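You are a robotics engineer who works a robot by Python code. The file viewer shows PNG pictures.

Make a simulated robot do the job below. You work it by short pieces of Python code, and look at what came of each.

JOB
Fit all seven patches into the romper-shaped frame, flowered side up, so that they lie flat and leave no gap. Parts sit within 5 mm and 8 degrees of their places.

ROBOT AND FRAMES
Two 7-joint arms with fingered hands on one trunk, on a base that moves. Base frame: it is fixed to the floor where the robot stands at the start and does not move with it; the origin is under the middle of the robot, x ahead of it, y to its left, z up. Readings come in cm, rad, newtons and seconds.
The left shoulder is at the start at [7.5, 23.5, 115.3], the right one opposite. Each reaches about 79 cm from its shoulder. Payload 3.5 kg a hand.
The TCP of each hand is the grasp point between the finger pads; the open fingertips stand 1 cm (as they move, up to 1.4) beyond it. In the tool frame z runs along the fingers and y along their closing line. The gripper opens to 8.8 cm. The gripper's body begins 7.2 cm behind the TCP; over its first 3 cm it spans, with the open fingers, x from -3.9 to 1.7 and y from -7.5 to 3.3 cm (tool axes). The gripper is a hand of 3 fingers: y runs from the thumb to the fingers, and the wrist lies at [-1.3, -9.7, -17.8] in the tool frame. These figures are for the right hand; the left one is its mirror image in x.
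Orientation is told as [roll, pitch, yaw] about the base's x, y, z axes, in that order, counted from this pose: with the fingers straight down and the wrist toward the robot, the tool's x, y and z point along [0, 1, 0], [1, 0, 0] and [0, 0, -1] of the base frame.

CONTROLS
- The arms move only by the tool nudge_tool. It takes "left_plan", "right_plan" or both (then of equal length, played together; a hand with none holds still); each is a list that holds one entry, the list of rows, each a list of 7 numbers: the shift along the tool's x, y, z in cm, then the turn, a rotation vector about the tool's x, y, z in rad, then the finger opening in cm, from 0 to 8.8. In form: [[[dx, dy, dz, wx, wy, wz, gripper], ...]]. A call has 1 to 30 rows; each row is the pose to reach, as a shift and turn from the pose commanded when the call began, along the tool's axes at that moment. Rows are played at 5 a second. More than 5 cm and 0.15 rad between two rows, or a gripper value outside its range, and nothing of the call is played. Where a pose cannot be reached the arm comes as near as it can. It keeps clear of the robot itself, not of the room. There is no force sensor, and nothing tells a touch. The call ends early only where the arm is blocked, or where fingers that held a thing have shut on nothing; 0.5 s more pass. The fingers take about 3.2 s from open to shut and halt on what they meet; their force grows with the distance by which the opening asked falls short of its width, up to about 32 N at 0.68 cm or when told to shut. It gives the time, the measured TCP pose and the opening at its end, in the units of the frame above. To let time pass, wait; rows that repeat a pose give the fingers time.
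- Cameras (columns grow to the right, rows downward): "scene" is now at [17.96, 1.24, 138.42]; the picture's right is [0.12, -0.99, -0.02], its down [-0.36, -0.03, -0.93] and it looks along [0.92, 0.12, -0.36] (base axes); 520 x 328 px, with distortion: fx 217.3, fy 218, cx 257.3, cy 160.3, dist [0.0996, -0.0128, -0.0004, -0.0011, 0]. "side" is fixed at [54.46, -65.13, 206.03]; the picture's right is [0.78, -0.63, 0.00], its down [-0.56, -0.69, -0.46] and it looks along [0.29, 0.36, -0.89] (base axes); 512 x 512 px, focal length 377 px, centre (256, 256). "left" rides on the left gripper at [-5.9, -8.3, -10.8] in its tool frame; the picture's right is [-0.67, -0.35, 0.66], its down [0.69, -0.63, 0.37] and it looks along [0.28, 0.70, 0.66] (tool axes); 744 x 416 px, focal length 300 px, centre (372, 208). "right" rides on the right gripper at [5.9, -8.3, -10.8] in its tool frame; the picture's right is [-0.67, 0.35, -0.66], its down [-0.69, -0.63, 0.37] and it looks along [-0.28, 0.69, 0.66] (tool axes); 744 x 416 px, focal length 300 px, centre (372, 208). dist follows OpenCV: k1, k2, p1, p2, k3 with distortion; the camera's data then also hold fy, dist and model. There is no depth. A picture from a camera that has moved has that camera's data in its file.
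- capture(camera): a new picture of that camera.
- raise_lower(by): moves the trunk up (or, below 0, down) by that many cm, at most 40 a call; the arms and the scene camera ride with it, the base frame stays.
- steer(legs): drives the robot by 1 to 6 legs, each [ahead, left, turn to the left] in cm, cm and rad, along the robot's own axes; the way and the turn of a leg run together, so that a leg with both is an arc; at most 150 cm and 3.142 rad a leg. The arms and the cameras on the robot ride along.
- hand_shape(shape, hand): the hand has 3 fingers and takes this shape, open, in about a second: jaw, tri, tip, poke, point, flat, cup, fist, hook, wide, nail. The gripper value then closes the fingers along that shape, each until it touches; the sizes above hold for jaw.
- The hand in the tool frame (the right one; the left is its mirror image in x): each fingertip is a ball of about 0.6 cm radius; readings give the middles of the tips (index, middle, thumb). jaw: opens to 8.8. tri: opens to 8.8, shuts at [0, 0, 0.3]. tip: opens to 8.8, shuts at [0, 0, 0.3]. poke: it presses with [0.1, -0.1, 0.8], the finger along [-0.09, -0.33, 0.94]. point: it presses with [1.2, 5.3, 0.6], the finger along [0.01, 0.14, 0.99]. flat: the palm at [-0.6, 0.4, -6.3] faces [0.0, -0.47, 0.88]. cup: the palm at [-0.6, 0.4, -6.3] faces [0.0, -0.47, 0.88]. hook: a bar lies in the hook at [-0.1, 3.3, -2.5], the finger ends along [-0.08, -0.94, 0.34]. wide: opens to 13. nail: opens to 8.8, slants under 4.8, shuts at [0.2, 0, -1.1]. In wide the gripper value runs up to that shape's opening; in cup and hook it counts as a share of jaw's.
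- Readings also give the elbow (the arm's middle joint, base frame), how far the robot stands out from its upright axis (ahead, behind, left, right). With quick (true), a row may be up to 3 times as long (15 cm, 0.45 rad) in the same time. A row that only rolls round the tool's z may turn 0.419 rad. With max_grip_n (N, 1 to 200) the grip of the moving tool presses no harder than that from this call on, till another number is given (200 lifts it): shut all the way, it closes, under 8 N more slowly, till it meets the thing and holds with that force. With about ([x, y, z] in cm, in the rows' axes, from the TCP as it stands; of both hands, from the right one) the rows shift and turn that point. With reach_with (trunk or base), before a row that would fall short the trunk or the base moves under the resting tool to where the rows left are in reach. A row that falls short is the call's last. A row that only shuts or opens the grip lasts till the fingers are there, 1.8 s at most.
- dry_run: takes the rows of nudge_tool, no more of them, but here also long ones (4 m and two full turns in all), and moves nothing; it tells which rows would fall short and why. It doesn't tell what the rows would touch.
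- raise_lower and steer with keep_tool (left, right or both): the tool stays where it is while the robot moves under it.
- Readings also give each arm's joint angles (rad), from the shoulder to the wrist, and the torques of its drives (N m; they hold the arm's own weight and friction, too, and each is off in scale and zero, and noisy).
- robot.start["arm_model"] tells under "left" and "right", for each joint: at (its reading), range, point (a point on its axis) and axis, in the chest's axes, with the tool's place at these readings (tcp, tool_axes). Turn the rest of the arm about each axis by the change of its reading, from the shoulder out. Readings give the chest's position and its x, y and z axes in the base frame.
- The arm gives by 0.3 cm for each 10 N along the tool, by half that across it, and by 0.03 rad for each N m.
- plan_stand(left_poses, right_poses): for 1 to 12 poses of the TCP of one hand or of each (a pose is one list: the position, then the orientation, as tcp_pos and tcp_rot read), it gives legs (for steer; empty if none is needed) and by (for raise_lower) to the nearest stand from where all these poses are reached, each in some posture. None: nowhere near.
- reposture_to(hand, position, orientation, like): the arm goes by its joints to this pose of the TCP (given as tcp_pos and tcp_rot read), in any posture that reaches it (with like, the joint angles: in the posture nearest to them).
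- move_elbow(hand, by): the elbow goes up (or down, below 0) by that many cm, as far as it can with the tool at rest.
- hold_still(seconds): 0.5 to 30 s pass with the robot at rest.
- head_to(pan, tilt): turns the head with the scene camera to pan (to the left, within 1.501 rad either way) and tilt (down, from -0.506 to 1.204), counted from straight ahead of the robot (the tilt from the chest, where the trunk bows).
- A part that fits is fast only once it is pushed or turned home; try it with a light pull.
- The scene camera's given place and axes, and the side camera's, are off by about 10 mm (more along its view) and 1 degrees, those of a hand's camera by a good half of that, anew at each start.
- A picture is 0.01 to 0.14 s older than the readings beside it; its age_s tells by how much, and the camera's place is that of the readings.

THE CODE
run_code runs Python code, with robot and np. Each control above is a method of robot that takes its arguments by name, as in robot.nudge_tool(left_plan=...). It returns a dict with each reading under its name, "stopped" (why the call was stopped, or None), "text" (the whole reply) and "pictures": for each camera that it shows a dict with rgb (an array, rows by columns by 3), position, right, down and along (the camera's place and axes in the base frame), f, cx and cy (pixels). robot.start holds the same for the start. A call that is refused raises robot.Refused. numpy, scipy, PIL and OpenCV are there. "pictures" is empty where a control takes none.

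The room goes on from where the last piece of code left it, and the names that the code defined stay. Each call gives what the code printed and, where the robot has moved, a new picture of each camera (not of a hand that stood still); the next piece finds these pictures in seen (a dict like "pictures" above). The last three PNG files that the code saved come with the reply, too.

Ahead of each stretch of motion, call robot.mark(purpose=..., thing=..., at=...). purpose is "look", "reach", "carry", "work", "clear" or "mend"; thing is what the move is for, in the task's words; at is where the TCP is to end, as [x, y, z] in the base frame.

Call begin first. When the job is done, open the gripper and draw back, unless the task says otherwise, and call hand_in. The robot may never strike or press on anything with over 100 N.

Request:
begin()

```text
The code runs in /workdir/runs/start0.
clock: 0.0
left_tcp_pos: [42.69, 19.23, 107.53]
left_tcp_rot: [-0.001, 0.001, 0.001]
left_width: 8.77
left_shape: jaw
left_fingertips: [[-0.49, 4.94, 0.22], [0.88, 4.99, 0.31], [0.02, -5.0, 0.08]]
left_joint angles: [1.426, 1.349, -0.803, 2.368, 1.918, -1.951, 1.965]
left_joint torques: [6.74, 4.66, 5.33, -1.65, -0.22, -0.13, -0.03]
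left_elbow: [25.32, 47.58, 119.79]
right_tcp_pos: [34.26, -46.26, 108.64]
right_tcp_rot: [0.0, 0.0, 0.002]
right_width: 8.75
right_shape: jaw
right_fingertips: [[0.56, 4.85, 0.21], [-0.93, 5.02, 0.19], [-0.07, -5.04, 0.12]]
right_joint angles: [-0.367, 1.361, 1.059, 2.15, 2.108, -1.827, 0.902]
right_joint torques: [1.9, 8.69, 5.47, -0.2, -0.2, 0.21, 0.05]
right_elbow: [1.1, -54.04, 111.04]
trunk travel left (down, up): [-22.2, 23.3]
robot x, y, heading: [-0.01, -0.01, 0.001]
stands out: [49.2, 25.5, 54.0, 59.9]
chest position: [1.69, -0.1, 114.42]
chest axes: [[0.9893, 0.0001, -0.1458], [0.0, 1.0, 0.0007], [0.1458, -0.0007, 0.9893]]
head pan, tilt: [0.124, 0.227]
at 0 s; pictures: scene, right, left, side
```

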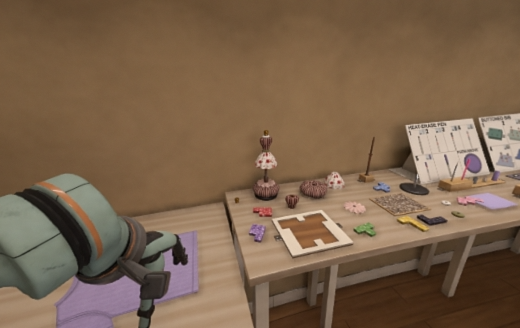

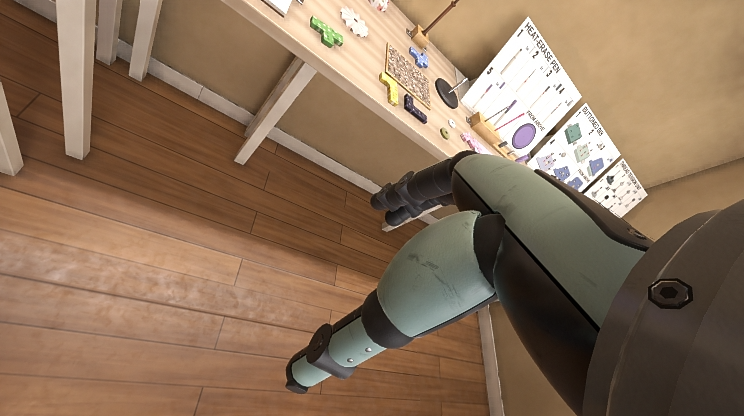

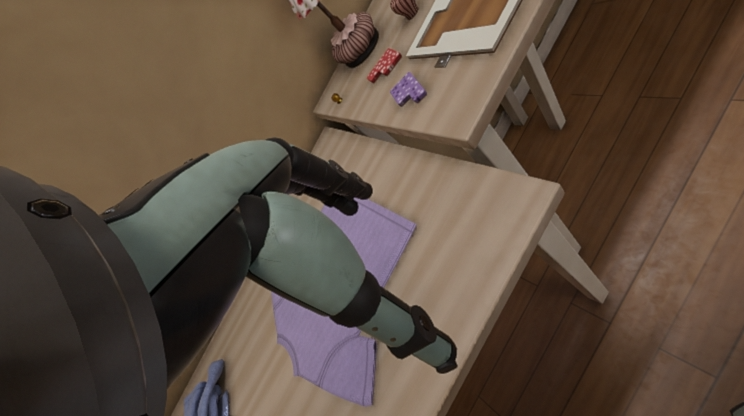

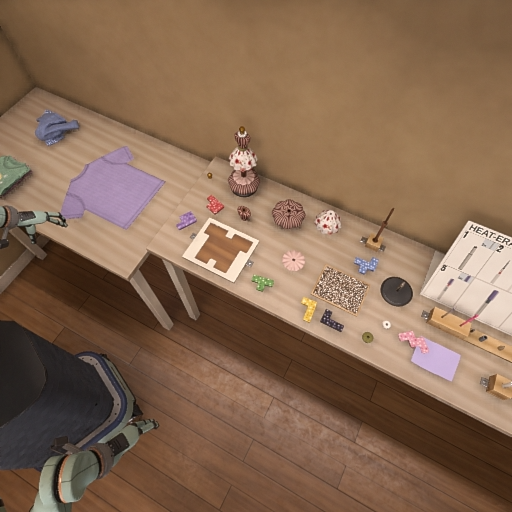

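```python
from PIL import Image
import cv2
S=robot.start
print(S.keys())
for k,v in S['pictures'].items():
    print(k,{a:(b if a!='rgb' else b.shape) for a,b in v.items()})
def crop(p,box,sc,name):
    im=Image.fromarray(np.asarray(p['rgb'],dtype=np.uint8)).crop(box)
    im=im.resize((im.width*sc,im.height*sc),Image.BICUBIC); im.save(name)
crop(S['pictures']['side'],(160,160,460,390),4,'a.png')
crop(S['pictures']['scene'],(220,130,520,290),4,'b.png')
print(S['arm_model'])
```

```text
dict_keys(['stopped', 'text', 'clock', 'left_tcp_pos', 'left_tcp_rot', 'left_width', 'left_shape', 'left_fingertips', 'left_joint angles', 'left_joint torques', 'left_elbow', 'right_tcp_pos', 'right_tcp_rot', 'right_width', 'right_shape', 'right_fingertips', 'right_joint angles', 'right_joint torques', 'right_elbow', 'trunk travel left (down, up)', 'robot x, y, heading', 'stands out', 'chest position', 'chest axes', 'head pan, tilt', 'pictures', 'arm_model'])
scene {'position': array([ 17.96,   1.24, 138.42]), 'right': array([ 0.1229, -0.9922, -0.0188]), 'down': array([-0.3621, -0.0272, -0.9318]), 'along': array([ 0.924 ,  0.1213, -0.3626]), 'f': 217.3, 'cx': 257.3, 'cy': 160.3, 'fy': 218.0, 'dist': array([ 0.0996, -0.0128, -0.0004, -0.0011,  0.    ]), 'model': 'radial', 'age_s': 0.019, 'rgb': (328, 520, 3)}
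right {'position': array([ 26.11, -40.33, 119.57]), 'right': array([ 0.3496, -0.67  ,  0.6549]), 'down': array([-0.6281, -0.6863, -0.3668]), 'along': array([ 0.6952, -0.2831, -0.6608]), 'f': 299.6, 'cx': 372.0, 'cy': 208.0, 'age_s': 0.024, 'rgb': (416, 744, 3)}
left {'position': array([ 34.45,  13.17, 118.31]), 'right': array([-0.349 , -0.6701, -0.655 ]), 'down': array([-0.6297,  0.6854, -0.3656]), 'along': array([ 0.6939,  0.2849, -0.6612]), 'f': 299.6, 'cx': 372.0, 'cy': 208.0, 'age_s': 0.043, 'rgb': (416, 744, 3)}
side {'position': array([ 54.46, -65.13, 206.03]), 'right': array([ 0.7776, -0.6288,  0.    ]), 'down': array([-0.5576, -0.6896, -0.4621]), 'along': array([ 0.2905,  0.3593, -0.8868]), 'f': 377.2, 'cx': 256.0, 'cy': 256.0, 'age_s': 0.035, 'rgb': (512, 512, 3)}
{'left': {'at': [1.42524, 1.34862, -0.80338, 2.36754, 1.91777, -1.95128, 1.96559], 'range': [[-1.15192, 2.96706], [-0.40143, 2.56563], [-2.56563, 2.56563], [0.03491, 2.51327], [-2.86234, 2.86234], [-2.86234, 2.86234], [-3.00197, 3.00197]], 'point': [[3.76, 17.38, 0.08], [5.73, 23.62, 1.71], [10.18, 31.29, 3.4], [22.65, 47.7, 8.7], [26.48, 39.47, 11.79], [29.37, 20.61, 15.51], [33.29, 20.61, 11.65]], 'axis': [[0.0005, -0.9555, -0.2949], [0.1431, -0.2918, 0.9457], [-0.4932, -0.8495, -0.1874], [0.4928, -0.0952, -0.8649], [-0.1485, 0.9702, -0.1914], [-0.9176, 0.3319, -0.2189], [-0.7124, 0.0003, 0.7017]], 'slides': [False, False, False, False, False, False, False], 'tcp': [41.56, 19.33, -0.66], 'tool_axes': [[-0.0009, 1.0, -0.0014], [0.9892, 0.0011, 0.1467], [0.1467, -0.0012, -0.9892]]}, 'right': {'at': [-0.36687, 1.36101, 1.06011, 2.14955, 2.10749, -1.82823, 0.90286], 'range': [[-1.15192, 2.96706], [-0.40143, 2.56563], [-2.56563, 2.56563], [0.03491, 2.51327], [-2.86234, 2.86234], [-2.86234, 2.86234], [-3.00197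, 3.00197]], 'point': [[3.76, -17.22, 0.11], [3.04, -23.92, 0.24], [1.46, -32.67, -1.36], [-0.12, -53.8, -3.24], [7.06, -53.59, 3.12], [20.77, -47.33, 15.4], [24.69, -47.33, 11.54]], 'axis': [[-0.0007, -0.9551, 0.2962], [-0.9341, 0.1063, 0.3408], [-0.1748, -0.9686, -0.1769], [-0.6628, -0.0171, 0.7486], [0.7051, 0.3222, 0.6317], [0.8337, -0.5357, 0.1345], [0.7128, -0.0005, -0.7014]], 'slides': [False, False, False, False, False, False, False], 'tcp': [32.96, -46.07, -0.77], 'tool_axes': [[-0.0006, 1.0, -0.0014], [0.9891, 0.0008, 0.1471], [0.1471, -0.0013, -0.9891]]}}
at 0 s; pictures: a.png, b.png
```

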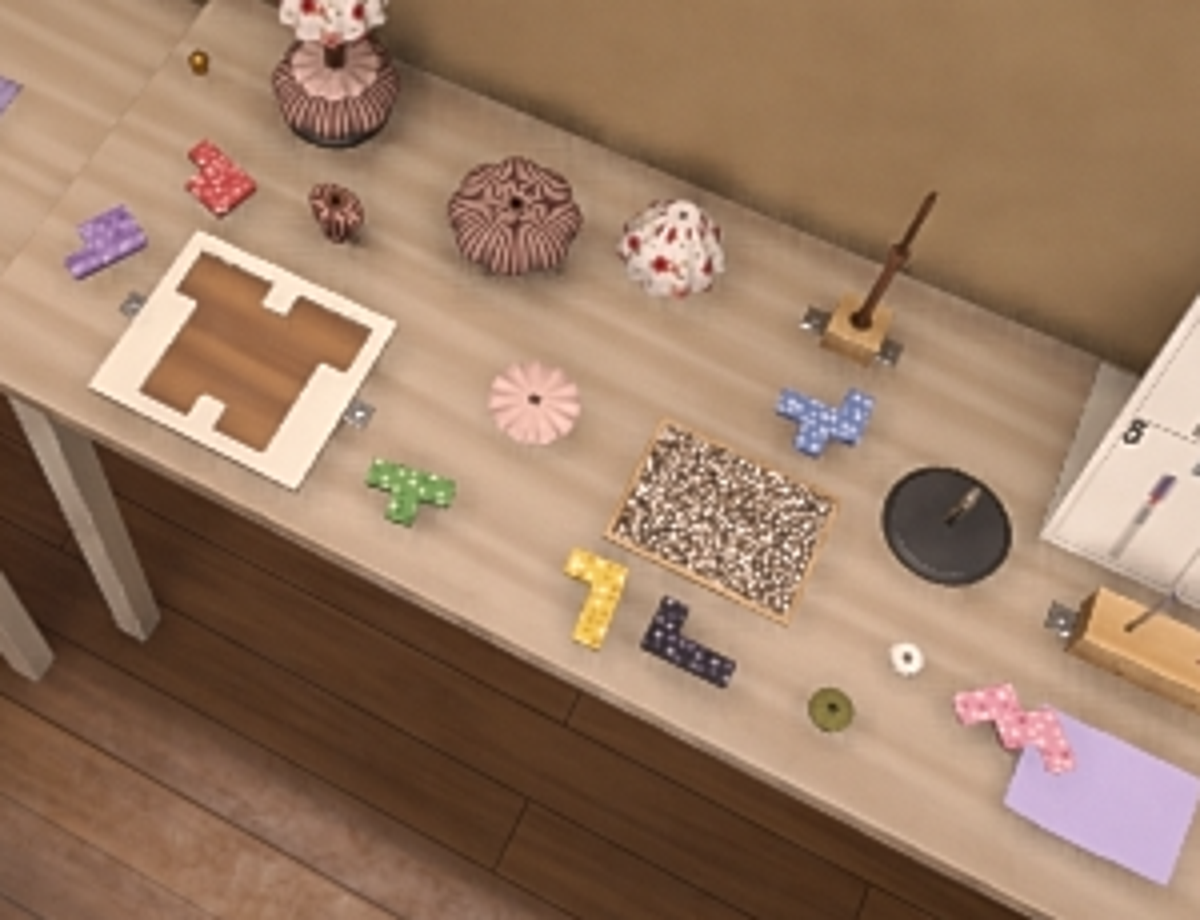

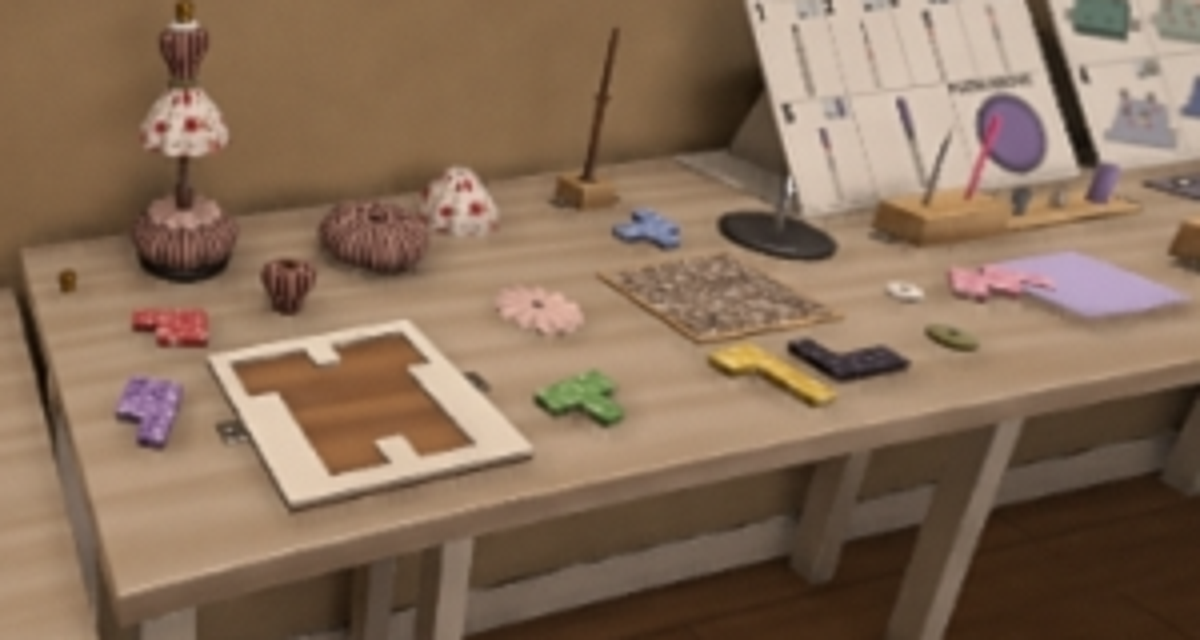

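```python
def cam_R(p): return np.array([p['right'],p['down'],p['along']],float)
def ray(p,u,v):
    fy=p.get('fy',p['f'])
    if 'dist' in p:
        K=np.array([[p['f'],0,p['cx']],[0,fy,p['cy']],[0,0,1]])
        x,y=cv2.undistortPoints(np.array([[[u,v]]],float),K,np.array(p['dist']))[0,0]
    else: x,y=(u-p['cx'])/p['f'],(v-p['cy'])/fy
    d=cam_R(p).T@np.array([x,y,1.]); return np.array(p['position'],float),d/np.linalg.norm(d)
def onz(p,u,v,z):
    o,d=ray(p,u,v); return o+d*(z-o[2])/d[2]
def proj(p,X):
    X=np.asarray(X,float); c=(X-np.array(p['position']))@cam_R(p).T
    x=c[...,0]/c[...,2]; y=c[...,1]/c[...,2]
    if 'dist' in p:
        k1,k2,p1,p2,k3=p['dist']; r2=x*x+y*y; f=1+k1*r2+k2*r2**2+k3*r2**3
        x,y=x*f+2*p1*x*y+p2*(r2+2*x*x), y*f+p1*(r2+2*y*y)+2*p2*x*y
    return np.stack([p['cx']+p['f']*x,p['cy']+p.get('fy',p['f'])*y],-1)
def tri(obs):
    A=np.zeros((3,3));b=np.zeros(3)
    for p,u,v in obs:
        o,d=ray(p,u,v);M=np.eye(3)-np.outer(d,d);A+=M;b+=M@o
    X=np.linalg.solve(A,b)
    return X,[np.round(proj(p,X)-[u,v],1) for p,u,v in obs]
P0=S['pictures']
sd=lambda u,v:(P0['side'],160+u/4-.5,160+v/4-.5)
sc=lambda u,v:(P0['scene'],220+u/4-.5,130+v/4-.5)
for a,b in [((198,231),(208,357)),((398,323),(410,318)),((296,489),(533,452)),((89,386),(291,506)),((667,421),(597,272)),((788,624),(843,317)),((605,536),(699,342)),((831,708),(951,336)),((906,658),(904,290)),((535,400),(538,303))]:
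    print(tri([sd(*a),sc(*b)]))
for uv in [(0,385),(600,680),(1080,920),(420,65),(1100,355)]:
    print(onz(*sd(*uv),75))
crop(P0['side'],(380,310,480,400),10,'a.png')
crop(P0['scene'],(440,175,520,225),12,'b.png')
crop(P0['right'],(280,0,520,170),5,'c.png')
```

```text
(array([89.63735769,  6.16353708, 86.69430752]), [array([0.5, 2.4]), array([-1.7, -1.8])])
(array([ 97.47467178, -13.81309423,  87.46751092]), [array([0.3, 3. ]), array([-2.1, -2. ])])
(array([ 80.3745681 , -20.76582832,  86.83245641]), [array([-0.1,  3.6]), array([-3.2, -3. ])])
(array([72.32281189, -1.16330523, 86.57176183]), [array([0.2, 3.2]), array([-2.7, -3.1])])
(array([110.02137995, -35.7416398 ,  86.60510975]), [array([0.1, 2.5]), array([-1.8, -1.4])])
(array([104.44740386, -55.67234006,  86.60816605]), [array([-0.2,  3.8]), array([-3.5, -2.2])])
(array([ 98.12410405, -40.48768575,  86.6059006 ]), [array([-0.1,  3.5]), array([-3. , -2.2])])
(array([101.84896354, -62.75229401,  86.94757004]), [array([-0.3,  4.1]), array([-4.1, -2.4])])
(array([109.62507567, -63.69925462,  87.0749773 ]), [array([-0.2,  3.8]), array([-3.4, -2. ])])
(array([101.98505115, -27.26499799,  87.28263922]), [array([0.1, 2.9]), array([-2.1, -1.8])])
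[68.04852824 11.82195739 75.        ]
[ 93.64631699 -46.92220615  75.        ]
[110.69982545 -86.83556581  75.        ]
[125.36078498  16.60411914  75.        ]
[154.5182017  -53.79313043  75.        ]
at 0 s; pictures: a.png, b.png, c.png
```

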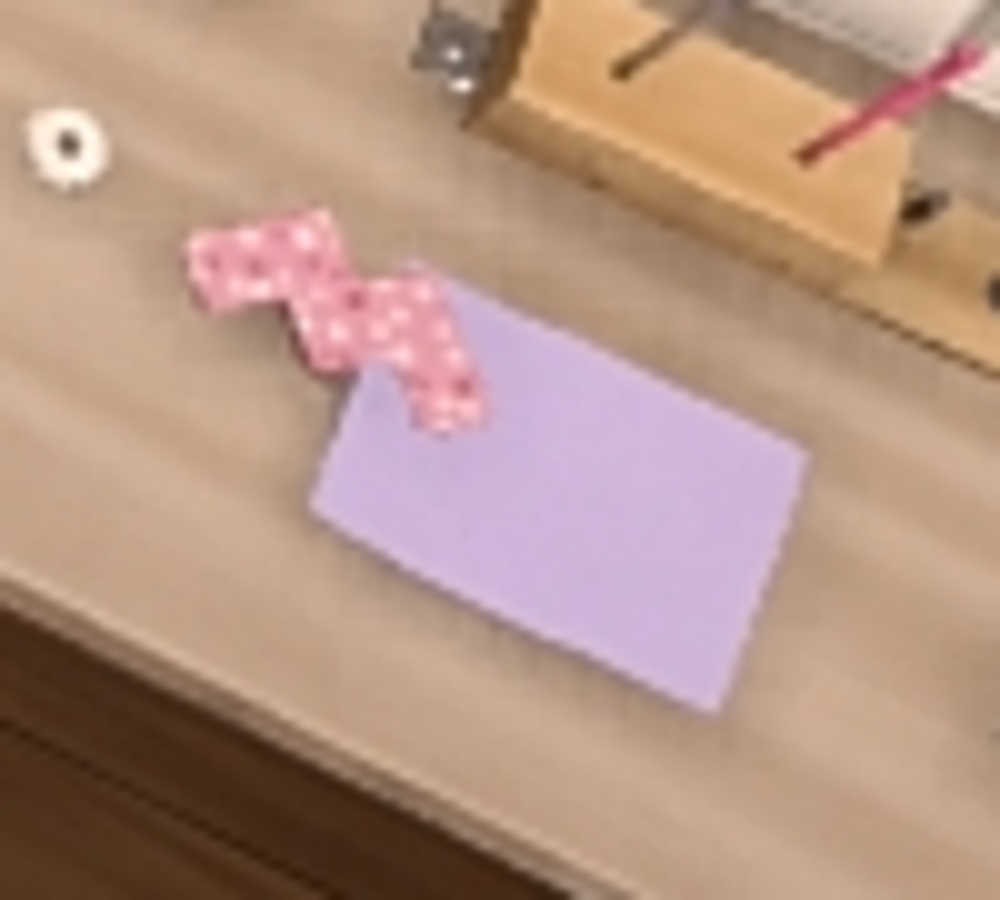

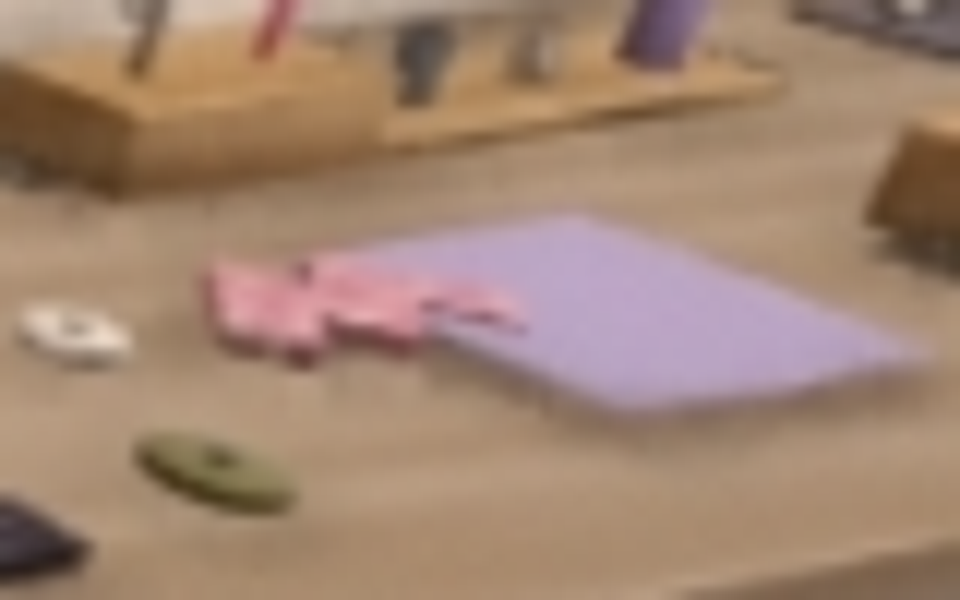

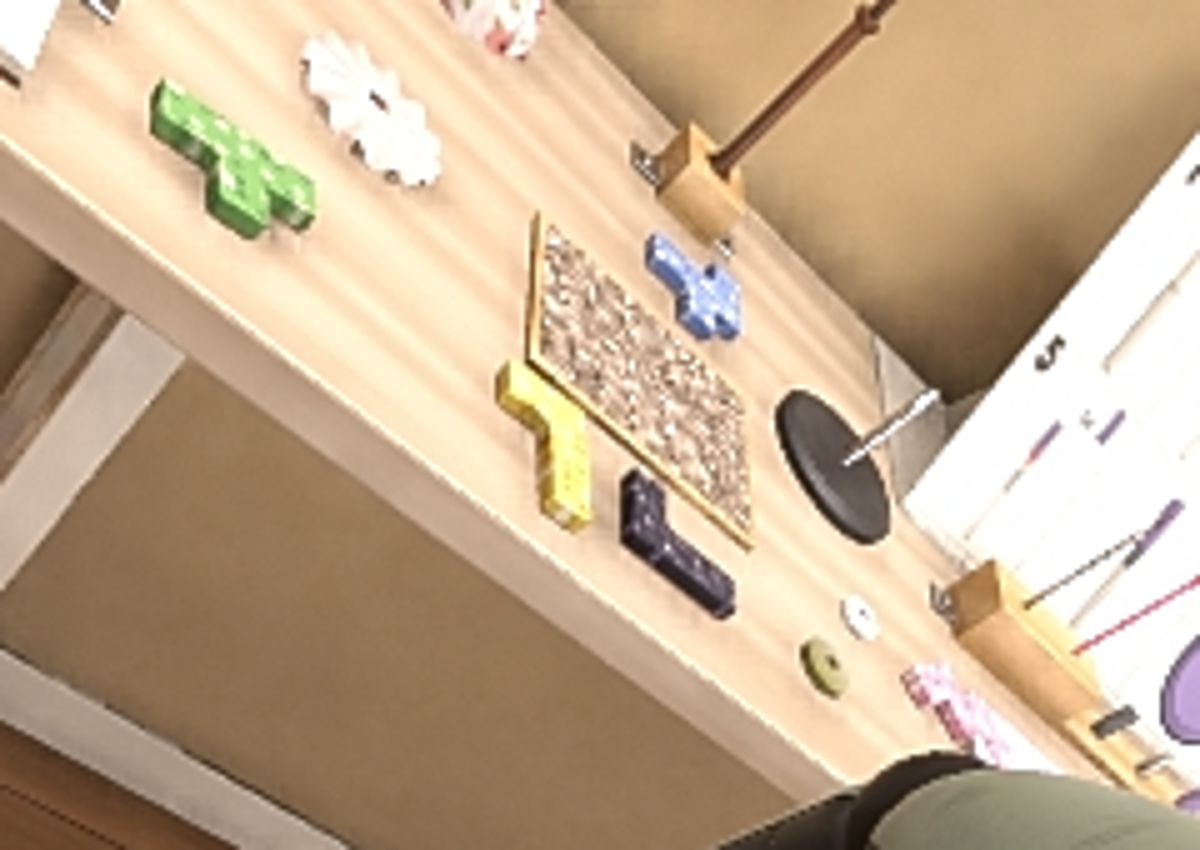

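```python
def rect(p,center,ang,w,h,z,ppc,interp=cv2.INTER_CUBIC):
    # top view; picture-up = direction ang, picture-right = ang-90deg
    up=np.array([np.cos(ang),np.sin(ang)]);rt=np.array([np.sin(ang),-np.cos(ang)])
    W,H=int(w*ppc),int(h*ppc)
    jj,ii=np.meshgrid((np.arange(W)-W/2)/ppc,(np.arange(H)-H/2)/ppc)
    XY=np.array(center[:2])+jj[...,None]*rt-ii[...,None]*up
    X=np.concatenate([XY,np.full((H,W,1),z)],-1)
    uv=proj(p,X).astype(np.float32)
    behind=((X-np.array(p['position']))@np.array(p['along']))<=0
    uv[behind]=-100
    return cv2.remap(np.asarray(p['rgb'],np.uint8),uv[...,0],uv[...,1],interp)
def save(a,n): Image.fromarray(np.asarray(a,np.uint8)).save(n)
pts=[onz(*sd(*uv),86) for uv in [(0,385),(600,680),(1080,920),(420,65),(1100,355)]]
print(pts)
d=pts[2]-pts[0];print(np.arctan2(d[1],d[0])+np.pi/2)
ang=np.arctan2(d[1],d[0])+np.pi/2
save(rect(P0['side'],[88,-8],ang,56,36,87,22),'a.png')
save(rect(P0['side'],[106,-55],ang,60,40,87,20),'b.png')
save(rect(P0['side'],[60,-20],ang,220,160,86,5),'c.png')
```

```text
[array([66.90776803,  5.36182207, 86.        ]), array([ 90.35661626, -48.45075482,  86.        ]), array([105.97847858, -85.01337834,  86.        ]), array([119.40864704,   9.74252019,  86.        ]), array([146.11829161, -54.74486336,  86.        ])]
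0.4080516195117181
at 0 s; pictures: a.png, b.png, c.png
```

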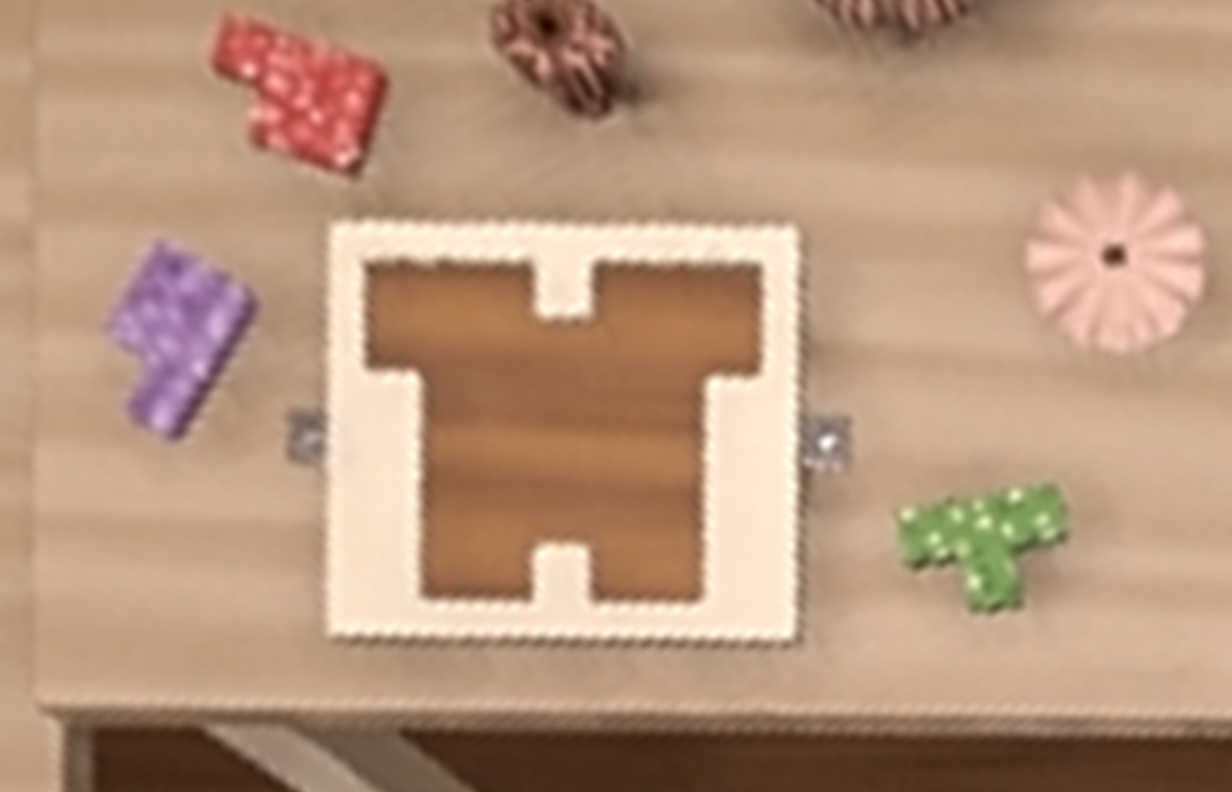

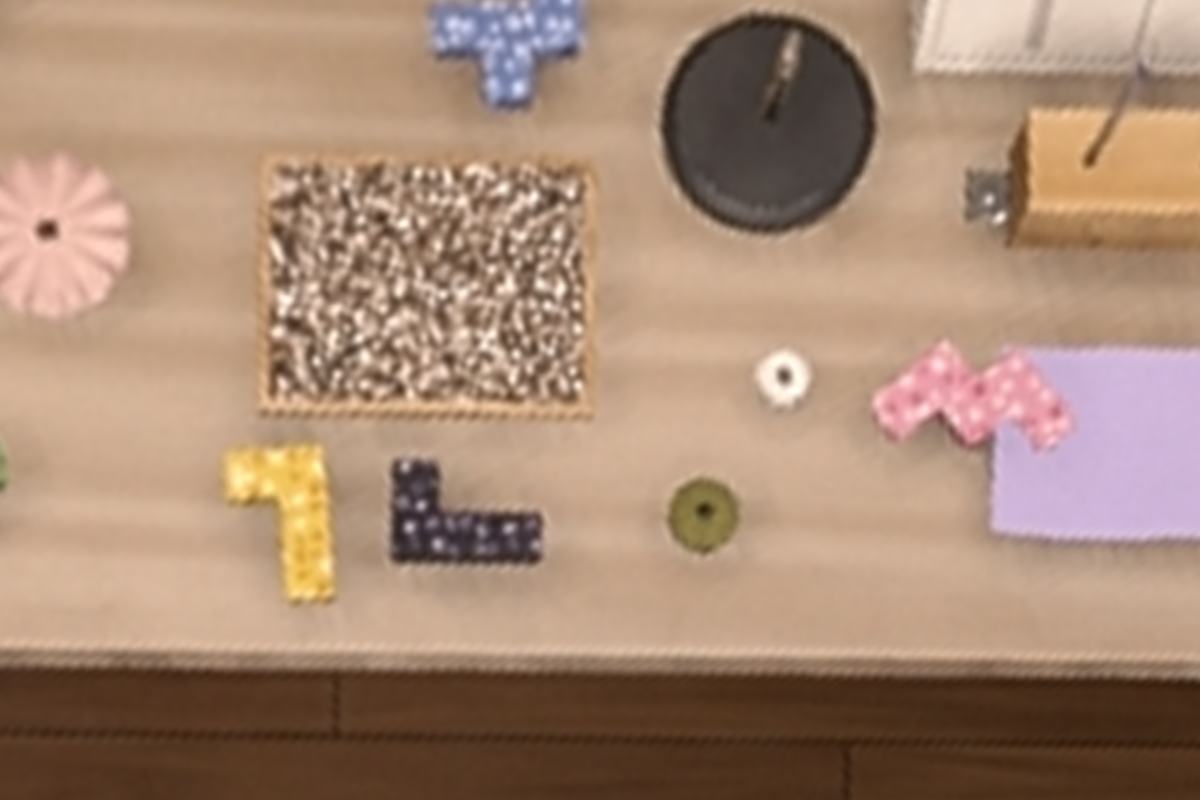

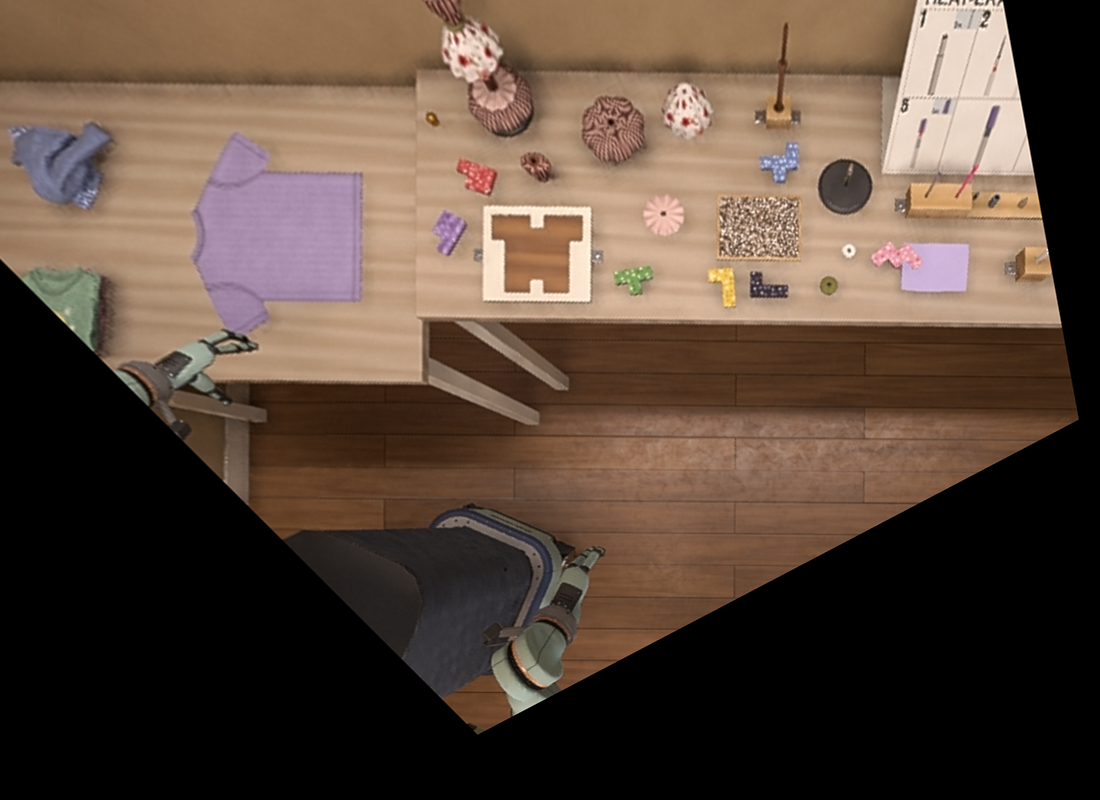

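```python
def cells(s):
    rows=s.split('/');n=len(rows)
    return [(j,n-1-i) for i,r in enumerate(rows) for j,c in enumerate(r) if c=='X']
SH={'red':'XXX/.XX','purple':'XX/XX/.X','green':'XXX/.X.','yellow':'XX/.X/.X','navy':'X../XXX','blue':'..X/XXX/.X.','pink':'XX./.XX/..X'}
TH0={'red':-20,'purple':-35,'green':10,'yellow':3,'navy':0,'blue':0,'pink':43}
board=set(cells('XXX.XXX/XXXXXXX/.XXXXX./.XXXXX./.XXXXX./.XX.XX.'))
def rotc(c,k):
    for _ in range(k%4): c=[(-y,x) for x,y in c]
    return c
sols=[]
def solve(free,left,cur):
    if not left: sols.append(dict(cur));return
    t=min(free)
    for n in left:
        for k in range(4):
            c=rotc(cells(SH[n]),k);m=min(c);off=(t[0]-m[0],t[1]-m[1])
            pl=[(x+off[0],y+off[1]) for x,y in c]
            if all(q in free for q in pl):
                cur[n]=(k,off,pl);solve(free-set(pl),[l for l in left if l!=n],cur);del cur[n]
solve(board,list(SH),{})
L={'red':'R','purple':'P','green':'G','yellow':'Y','navy':'N','blue':'B','pink':'W'}
print(len(sols))
for s in sols:
    g={q:L[n] for n,v in s.items() for q in v[2]}
    print('\n'.join(' '.join(g.get((x,y),'.') for x in range(7)) for y in range(5,-1,-1)))
    print({n:(v[0]*90-TH0[n]+180)%360-180 for n,v in s.items()})
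save(rect(P0['side'],[120,-42],ang,30,24,87,35),'a.png')
crop(P0['left'],(330,0,530,130),6,'b.png')
```

```text
1
P P P . N N N
P P Y Y Y B N
. G Y B B B .
. G G W B R .
. G W W R R .
. W W . R R .
{'purple': 125, 'pink': -133, 'green': 80, 'yellow': 87, 'blue': 0, 'red': -70, 'navy': -180}
at 0 s; pictures: a.png, b.png
```

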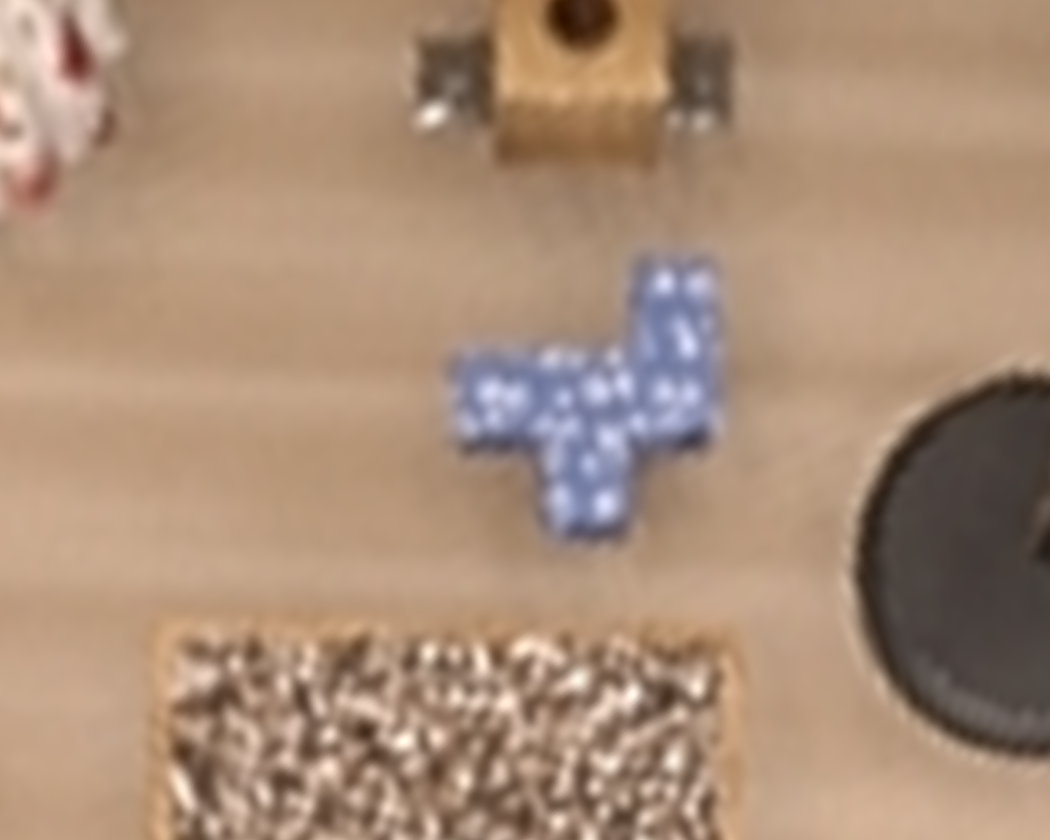

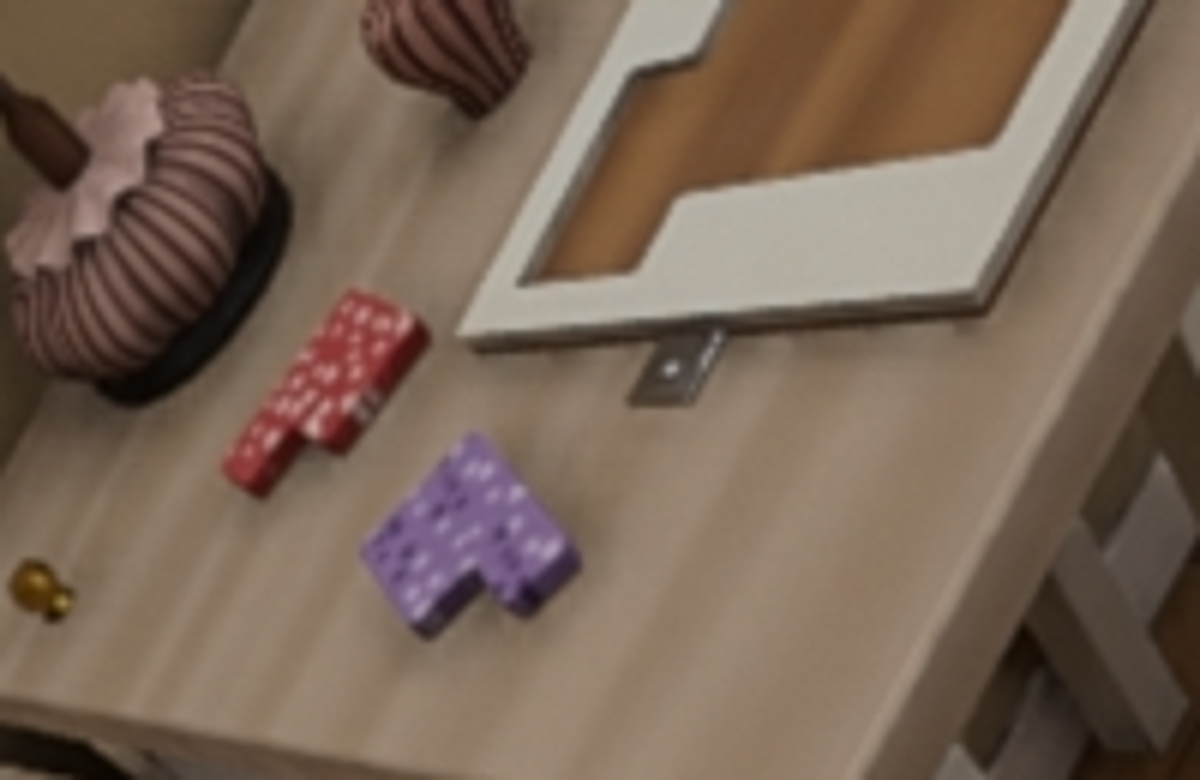

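```python
from scipy.spatial.transform import Rotation as Rot
from scipy.optimize import least_squares
R0=np.array([[0,1,0],[1,0,0],[0,0,-1.]]).T
def Rtool(rpy): return Rot.from_euler('xyz',rpy).as_matrix()@R0
def rpy_of(R): return Rot.from_matrix(R@R0.T).as_euler('xyz')
AM=S['arm_model']
def rod(a,t):
    K=np.array([[0,-a[2],a[1]],[a[2],0,-a[0]],[-a[1],a[0],0]]);return np.eye(3)+np.sin(t)*K+(1-np.cos(t))*K@K
AMn={h:dict(at=np.array(m['at']),pt=np.array(m['point']),ax=np.array(m['axis'])/np.linalg.norm(m['axis'],axis=1)[:,None],tcp=np.array(m['tcp']),R=Rot.from_matrix(np.array(m['tool_axes']).T).as_matrix(),rg=np.array(m['range'])) for h,m in AM.items()}
def fk(h,q):
    m=AMn[h];R=np.eye(3);t=np.zeros(3);P=[];A=[]
    for i in range(7):
        P.append(R@m['pt'][i]+t);A.append(R@m['ax'][i])
        Ri=rod(m['ax'][i],q[i]-m['at'][i]);t=t+R@(m['pt'][i]-Ri@m['pt'][i]);R=R@Ri
    return R@m['tcp']+t,R@m['R'],np.array(P),np.array(A)
Cp=np.array(S['chest position']);CR=np.array(S['chest axes']).T
for h in AM:
    p,R,P,A=fk(h,S[h+'_joint angles']);print(CR@p+Cp,S[h+'_tcp_pos'],rpy_of(CR@R));print(np.round((CR@P.T).T+Cp,1)); print('tool-frame', np.round((P[4:]-p)@R,1), np.round(A[4:]@R,2))
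save(rect(P0['side'],[20,0],0,120,120,10,7),'a.png')
crop(P0['side'],(0,180,220,512),3,'b.png')
for z in (0,10,20,30): print(z,[np.round(onz(P0['side'],u,v,z)[:2],1) for u,v in [(88,352),(105,356),(134,400),(130,418),(100,440)]])
```

```text
[ 42.70074025  19.22649278 107.75665982] [42.69, 19.23, 107.53] [-0.00042746 -0.0017924   0.0002183 ]
[[  5.4  17.3 114. ]
 [  7.6  23.5 115.3]
 [ 12.3  31.2 116.3]
 [ 25.4  47.6 119.8]
 [ 29.6  39.4 122.3]
 [ 33.   20.5 125.5]
 [ 36.3  20.5 121.1]]
tool-frame [[ 20.1 -13.1 -14.6]
 [  1.3  -9.7 -17.8]
 [  1.3  -6.4 -13.4]] [[ 0.97 -0.17  0.17]
 [ 0.33 -0.94  0.08]
 [-0.   -0.6  -0.8 ]]
[ 34.18577208 -46.12361971 108.78465018] [34.26, -46.26, 108.64] [ 0.0003068  -0.00062159  0.00226253]
[[  5.4 -17.3 114. ]
 [  4.7 -24.  114.2]
 [  2.9 -32.8 112.8]
 [  1.1 -53.9 111.2]
 [  9.1 -53.7 116.4]
 [ 24.5 -47.4 126.6]
 [ 27.8 -47.4 122.2]]
tool-frame [[ -7.5 -25.1  -7.7]
 [ -1.3  -9.7 -17.8]
 [ -1.3  -6.4 -13.4]] [[ 0.32  0.79 -0.52]
 [-0.54  0.84 -0.01]
 [ 0.    0.6   0.8 ]]
0 [array([13.9, 30. ]), array([20. , 22.3]), array([20.8, -7.1]), array([ 14.8, -13.3]), array([ -1.7, -12.7])]
10 [array([15.9, 25.4]), array([21.7, 18. ]), array([22.4, -9.9]), array([ 16.8, -15.8]), array([  1. , -15.3])]
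20 [array([17.8, 20.8]), array([23.4, 13.8]), array([ 24. , -12.7]), array([ 18.7, -18.3]), array([  3.8, -17.8])]
30 [array([19.8, 16.2]), array([25.1,  9.6]), array([ 25.7, -15.6]), array([ 20.6, -20.8]), array([  6.5, -20.3])]
at 0 s; pictures: a.png, b.png
```

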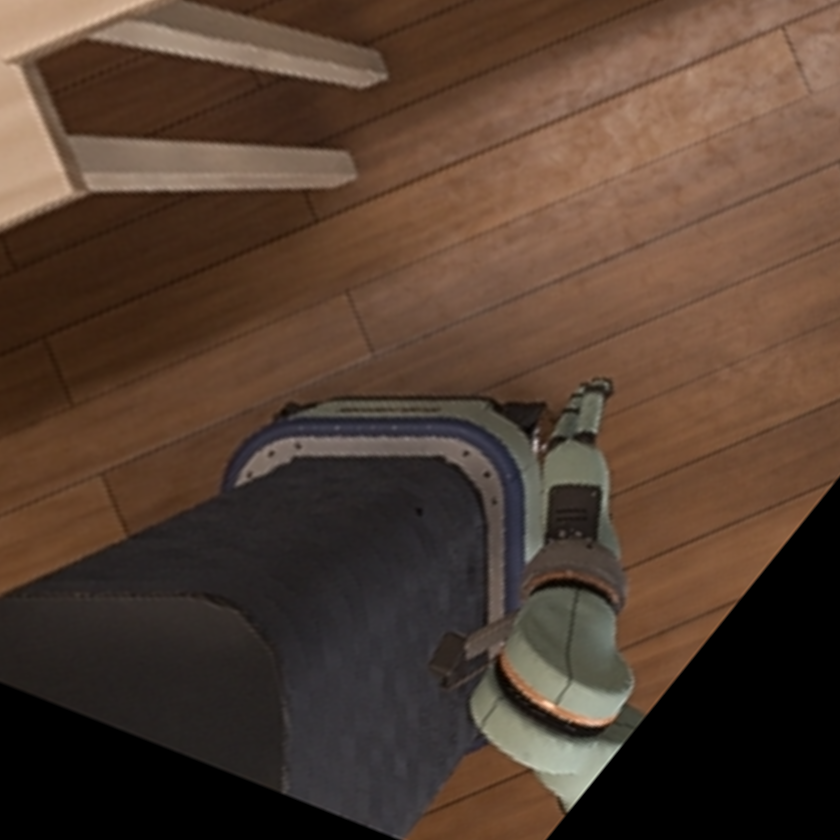

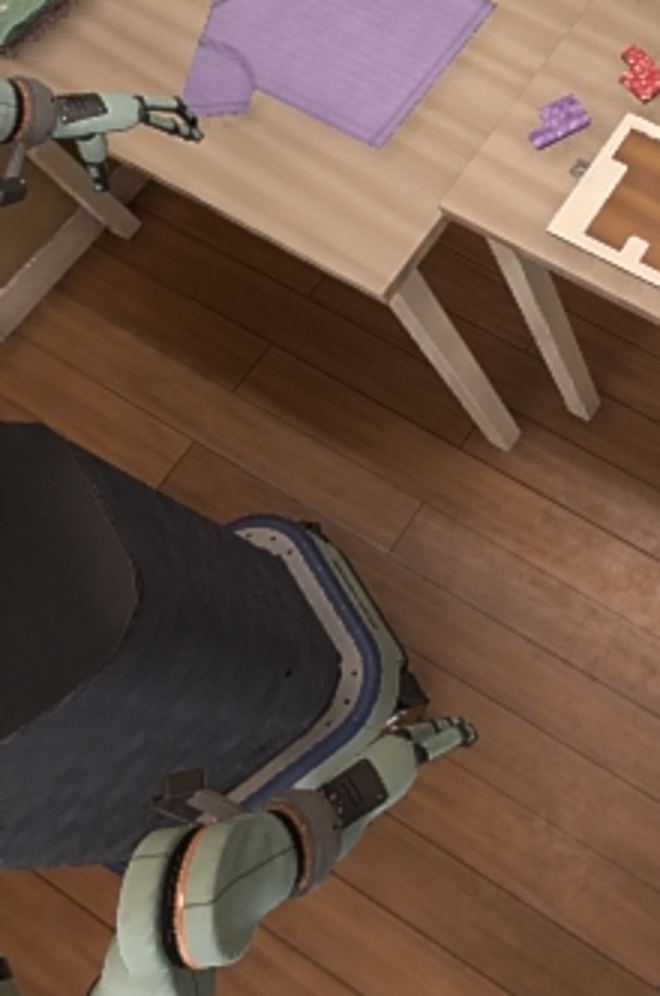

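```python
import time
ANG=0.405
eV=np.array([np.cos(ANG),np.sin(ANG),0]);eU=np.array([np.sin(ANG),-np.cos(ANG),0]);eZ=np.array([0,0,1.])
O=np.array([88,-8,0])+eU*(563-616)/22-eV*(431-396)/22
def W(u,v,z=0): return O+u*eU+v*eV+z*eZ
def UV(X): d=np.asarray(X)-O; return np.stack([d@eU,d@eV,d@eZ],-1)
print(O,UV([0,0,0]))
for nme,uv in dict(lt_corner=(130,278),leg1=(170,328),leg2=(196,319)).items(): print(nme,UV(onz(P0['side'],*uv,86 if nme[1]=='t' else 0)))
def ik(h,p,R,q0,it=60,ebias=None):
    m=AMn[h];q=np.array(q0,float)
    for _ in range(it):
        pp,RR,P,A=fk(h,q)
        e=np.r_[(p-pp)/30,Rot.from_matrix(R@RR.T).as_rotvec()]
        if np.linalg.norm(e)<1e-3: return q,True
        J=np.vstack([np.cross(A,pp-P).T/30,A.T])
        w=np.ones(7)
        for _2 in range(2):
            Jw=J*w;dq=w*(Jw.T@np.linalg.solve(Jw@Jw.T+1e-3*np.eye(6),e))
            bad=((q+dq<m['rg'][:,0]+.05)|(q+dq>m['rg'][:,1]-.05))
            if not bad.any():break
            w[bad]=0.1
        n=np.abs(dq).max()
        if n>.3:dq*=.3/n
        q=np.clip(q+dq,m['rg'][:,0]+.05,m['rg'][:,1]-.05)
    return q,False
def yawrange(h,xy,z=88,step=15):
    q=np.array(S[h+'_joint angles']);p0=np.array(S[h+'_tcp_pos']);p1=np.array([*xy,z]);y0=40 if h=='right' else -40
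    for t in np.linspace(0,1,8):
        q,ok=ik(h,CR.T@(p0+(p1-p0)*t-Cp),CR.T@Rtool([0,0,np.radians(y0*t)]),q)
    if not ok: return None
    out=[]
    for sg in (-1,1):
        qq=q.copy();y=y0
        while abs(y)<260:
            q2,ok=ik(h,CR.T@(p1-Cp),CR.T@Rtool([0,0,np.radians(y+sg*step)]),qq)
            if not ok or np.abs(q2-qq).max()>1.0:break
            qq=q2;y+=sg*step
        out.append(y)
    return out
t=time.time()
for x in (35,45,55,62):
    print(x,[(y,yawrange('right',(x,y))) for y in (-55,-40,-25,-10,0,10,20)])
print(time.time()-t)
```

```text
[85.58856463 -6.4126468   0.        ] [-39.61737918 -76.13795178   0.        ]
lt_corner [-22.27231547 -24.57349101  86.        ]
leg1 [-29.79469068 -19.53766021   0.        ]
leg2 [-19.69633846  -8.29123039   0.        ]
35 [(-55, [-95, 100]), (-40, [-65, 265]), (-25, [40, 265]), (-10, None), (0, None), (10, None), (20, None)]
45 [(-55, [-95, 115]), (-40, [-65, 130]), (-25, [-35, 265]), (-10, [-20, 175]), (0, None), (10, None), (20, None)]
55 [(-55, [-125, 40]), (-40, [-140, 115]), (-25, [-65, 145]), (-10, [-50, 160]), (0, [-65, 130]), (10, None), (20, None)]
62 [(-55, None), (-40, [-110, 55]), (-25, [-110, 85]), (-10, [-80, 100]), (0, [-50, 85]), (10, None), (20, None)]
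2.835345506668091
at 0 s; pictures: none, as the robot has not moved
```

```python
def bfk(h,Q):
    m=AMn[h];n=len(Q);R=np.tile(np.eye(3),(n,1,1));t=np.zeros((n,3));P=[];A=[]
    for i in range(7):
        a=m['ax'][i];P.append(R@m['pt'][i]+t);A.append(R@a)
        K=np.array([[0,-a[2],a[1]],[a[2],0,-a[0]],[-a[1],a[0],0]]);th=(Q[:,i]-m['at'][i])[:,None,None]
        Ri=np.eye(3)+np.sin(th)*K+(1-np.cos(th))*(K@K)
        t=t+np.einsum('nij,nj->ni',R,m['pt'][i]-Ri@m['pt'][i]);R=R@Ri
    return R@m['tcp']+t,R@m['R'],np.stack(P,1),np.stack(A,1)
def bik(h,p,R,Q,it=50,mg=.08):
    m=AMn[h];lo,hi=m['rg'][:,0]+mg,m['rg'][:,1]-mg
    for _ in range(it):
        pp,RR,P,A=bfk(h,Q)
        e=np.c_[(p-pp)/30,Rot.from_matrix(R@RR.transpose(0,2,1)).as_rotvec()]
        J=np.concatenate([np.cross(A,pp[:,None]-P)/30,A],2).transpose(0,2,1)
        w=np.ones_like(Q)
        for k in range(2):
            Jw=J*w[:,None,:]
            dq=w*np.einsum('nji,nj->ni',Jw,np.linalg.solve(Jw@Jw.transpose(0,2,1)+2e-3*np.eye(6),e[...,None])[...,0])
            w=np.where((Q+dq<lo)|(Q+dq>hi),0.05,1.)
        dq*=np.minimum(1,.5/(np.abs(dq).max(1,keepdims=True)+1e-9))
        Q=np.clip(Q+dq,lo,hi)
    return Q,np.linalg.norm(e,axis=1)<3e-3,P
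rng=np.random.default_rng(0)
yaws=np.arange(-120,240,15)
def feas(h,xy,z=88,ns=24):
    m=AMn[h];sg=1 if h=='right' else -1
    R=np.repeat(np.array([CR.T@Rtool([0,0,np.radians(sg*y)]) for y in yaws]),ns,0)
    Q=rng.uniform(m['rg'][:,0],m['rg'][:,1],(len(R),7))
    Q,ok,P=bik(h,CR.T@(np.array([*xy,z])-Cp),R,Q)
    neg=(ok&(Q[:,5]<0)).reshape(-1,ns).any(1);pos=(ok&(Q[:,5]>0)).reshape(-1,ns).any(1)
    return ''.join('B' if a and b else '-' if a else '+' if b else '.' for a,b in zip(neg,pos))
t=time.time()
print(' '*9+''.join('|' if y%90==0 else ' ' for y in yaws))
for x in (32,40,48,56):
    for y in (-55,-40,-25,-10,5,20): print('%3d %4d '%(x,y)+feas('right',(x,y)))
print(time.time()-t)
```

```text
|     |     |     |   
 32  -55 BBBBBBBBBBBBBBBBB+BBBBBB
 32  -40 BBB+....BBBBBBBBBBBBBBBB
 32  -25 BBB........BBBBBBBBBBBB+
 32  -10 +B+BBBB......BBBBBBBBBBB
 32    5 BBBB+BBBBBBBBBBBBBBBBBBB
 32   20 ......BBBBBBBBB-BBBBB...
 40  -55 BBBBBBBBBBBBBBBBBB+BBBBB
 40  -40 BBBBBBBBBBBBBBBBBBBBBBBB
 40  -25 BBBBBBBBBBBBBBBBBBBB++BB
 40  -10 BBBBBBBBBB-BBBBBBBBBBBBB
 40    5 +BB+-BBBBBBBBBBBBBBBBBBB
 40   20 ......BBBBBBBBBBBBB.....
 48  -55 BBBBBBBBBBBBBB.......BBB
 48  -40 BBBBBBBBBBBBBBBBB+B++BBB
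 48  -25 BBBBBBBBBBBBBBBBBBB+++BB
 48  -10 +BBBBBBBBBBBBBBBBBBB+++B
 48    5 +BBBBBBBBBBBBBBBBBBBB...
 48   20 .......BBBBBBBBB........
 56  -55 BBBBBBBBBBBB............
 56  -40 BBBBBBBBBBBBBBBB......BB
 56  -25 BBBBBBBBBBBBBBBBBBBB++BB
 56  -10 BBBBBBBBBBBBBBBBBBB....B
 56    5 ...BBBBBBBBBBBBBB.......
 56   20 ........BBBBBB..........
7.709736585617065
at 0 s; pictures: none, as the robot has not moved
```

```python
def rows_for(p0,Rc,poses):
    return [[*map(float,Rc.T@(np.asarray(p)-p0)),*map(float,Rot.from_matrix(Rc.T@R).as_rotvec()),float(g)] for p,R,g in poses]
PUV={'purple':(-17.5,4.5),'red':(-11.5,15.5),'green':(19,-5),'yellow':(37,-5.5),'navy':(46,-6.5),'blue':(49.5,18),'pink':(72,0)}
def dry_virtual(h,stand,seq):
    # seq of (u,v,z,yawdeg) in table frame; stand (u,v,heading deg)
    a=np.radians(stand[2]);poses=[]
    for u,v,z,y in seq:
        d=np.array([v-stand[1],-(u-stand[0])]);d=np.array([[np.cos(a),np.sin(a)],[-np.sin(a),np.cos(a)]])@d
        poses.append((np.array([d[0],d[1],z]),Rtool([0,0,np.radians(y)-a]),6))
    r=robot.dry_run(**{h+'_plan':[rows_for(np.array(S[h+'_tcp_pos']),Rtool(S[h+'_tcp_rot']),poses)]})
    return r
def pp(n,y0,y1,tuv):
    u,v=PUV[n]
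    return [(u,v,97,y0/2),(u,v,97,y0),(u,v,88,y0),(u,v,95,y0),((u+tuv[0])/2,(v+tuv[1])/2,95,(y0+y1)/2),(*tuv,95,y1),(*tuv,88.5,y1),(*tuv,95,y1)]
t=time.time()
r=dry_virtual('right',(15,-47,0),pp('yellow',-87,0,(0,4)));print(r, time.time()-t)
```

```text
{'stopped': None, 'text': 'right hand would fall short: row 2, 3, 4, 5, 6, 8 (row 2: joint 3, 7 at its end (1 is at the shoulder); short by 0.2 cm and 0.244 rad; the last pose is in reach with the trunk moved by 5.0 cm; with reach_with the robot looks for a place from which the rows are in reach)\nright fingertips at the last pose, as now bent (base frame): [[55.9, 15.6, 94.9], [56.0, 14.2, 94.8], [46.0, 15.1, 95.0]]', 'right hand would fall short': 'row 2, 3, 4, 5, 6, 8 (row 2: joint 3, 7 at its end (1 is at the shoulder); short by 0.2 cm and 0.244 rad; the last pose is in reach with the trunk moved by 5.0 cm; with reach_with the robot looks for a place from which the rows are in reach)', 'right fingertips at the last pose, as now bent (base frame)': [[55.9, 15.6, 94.9], [56.0, 14.2, 94.8], [46.0, 15.1, 95.0]], 'pictures': {}} 0.4831974506378174
at 0 s; pictures: scene, side
```

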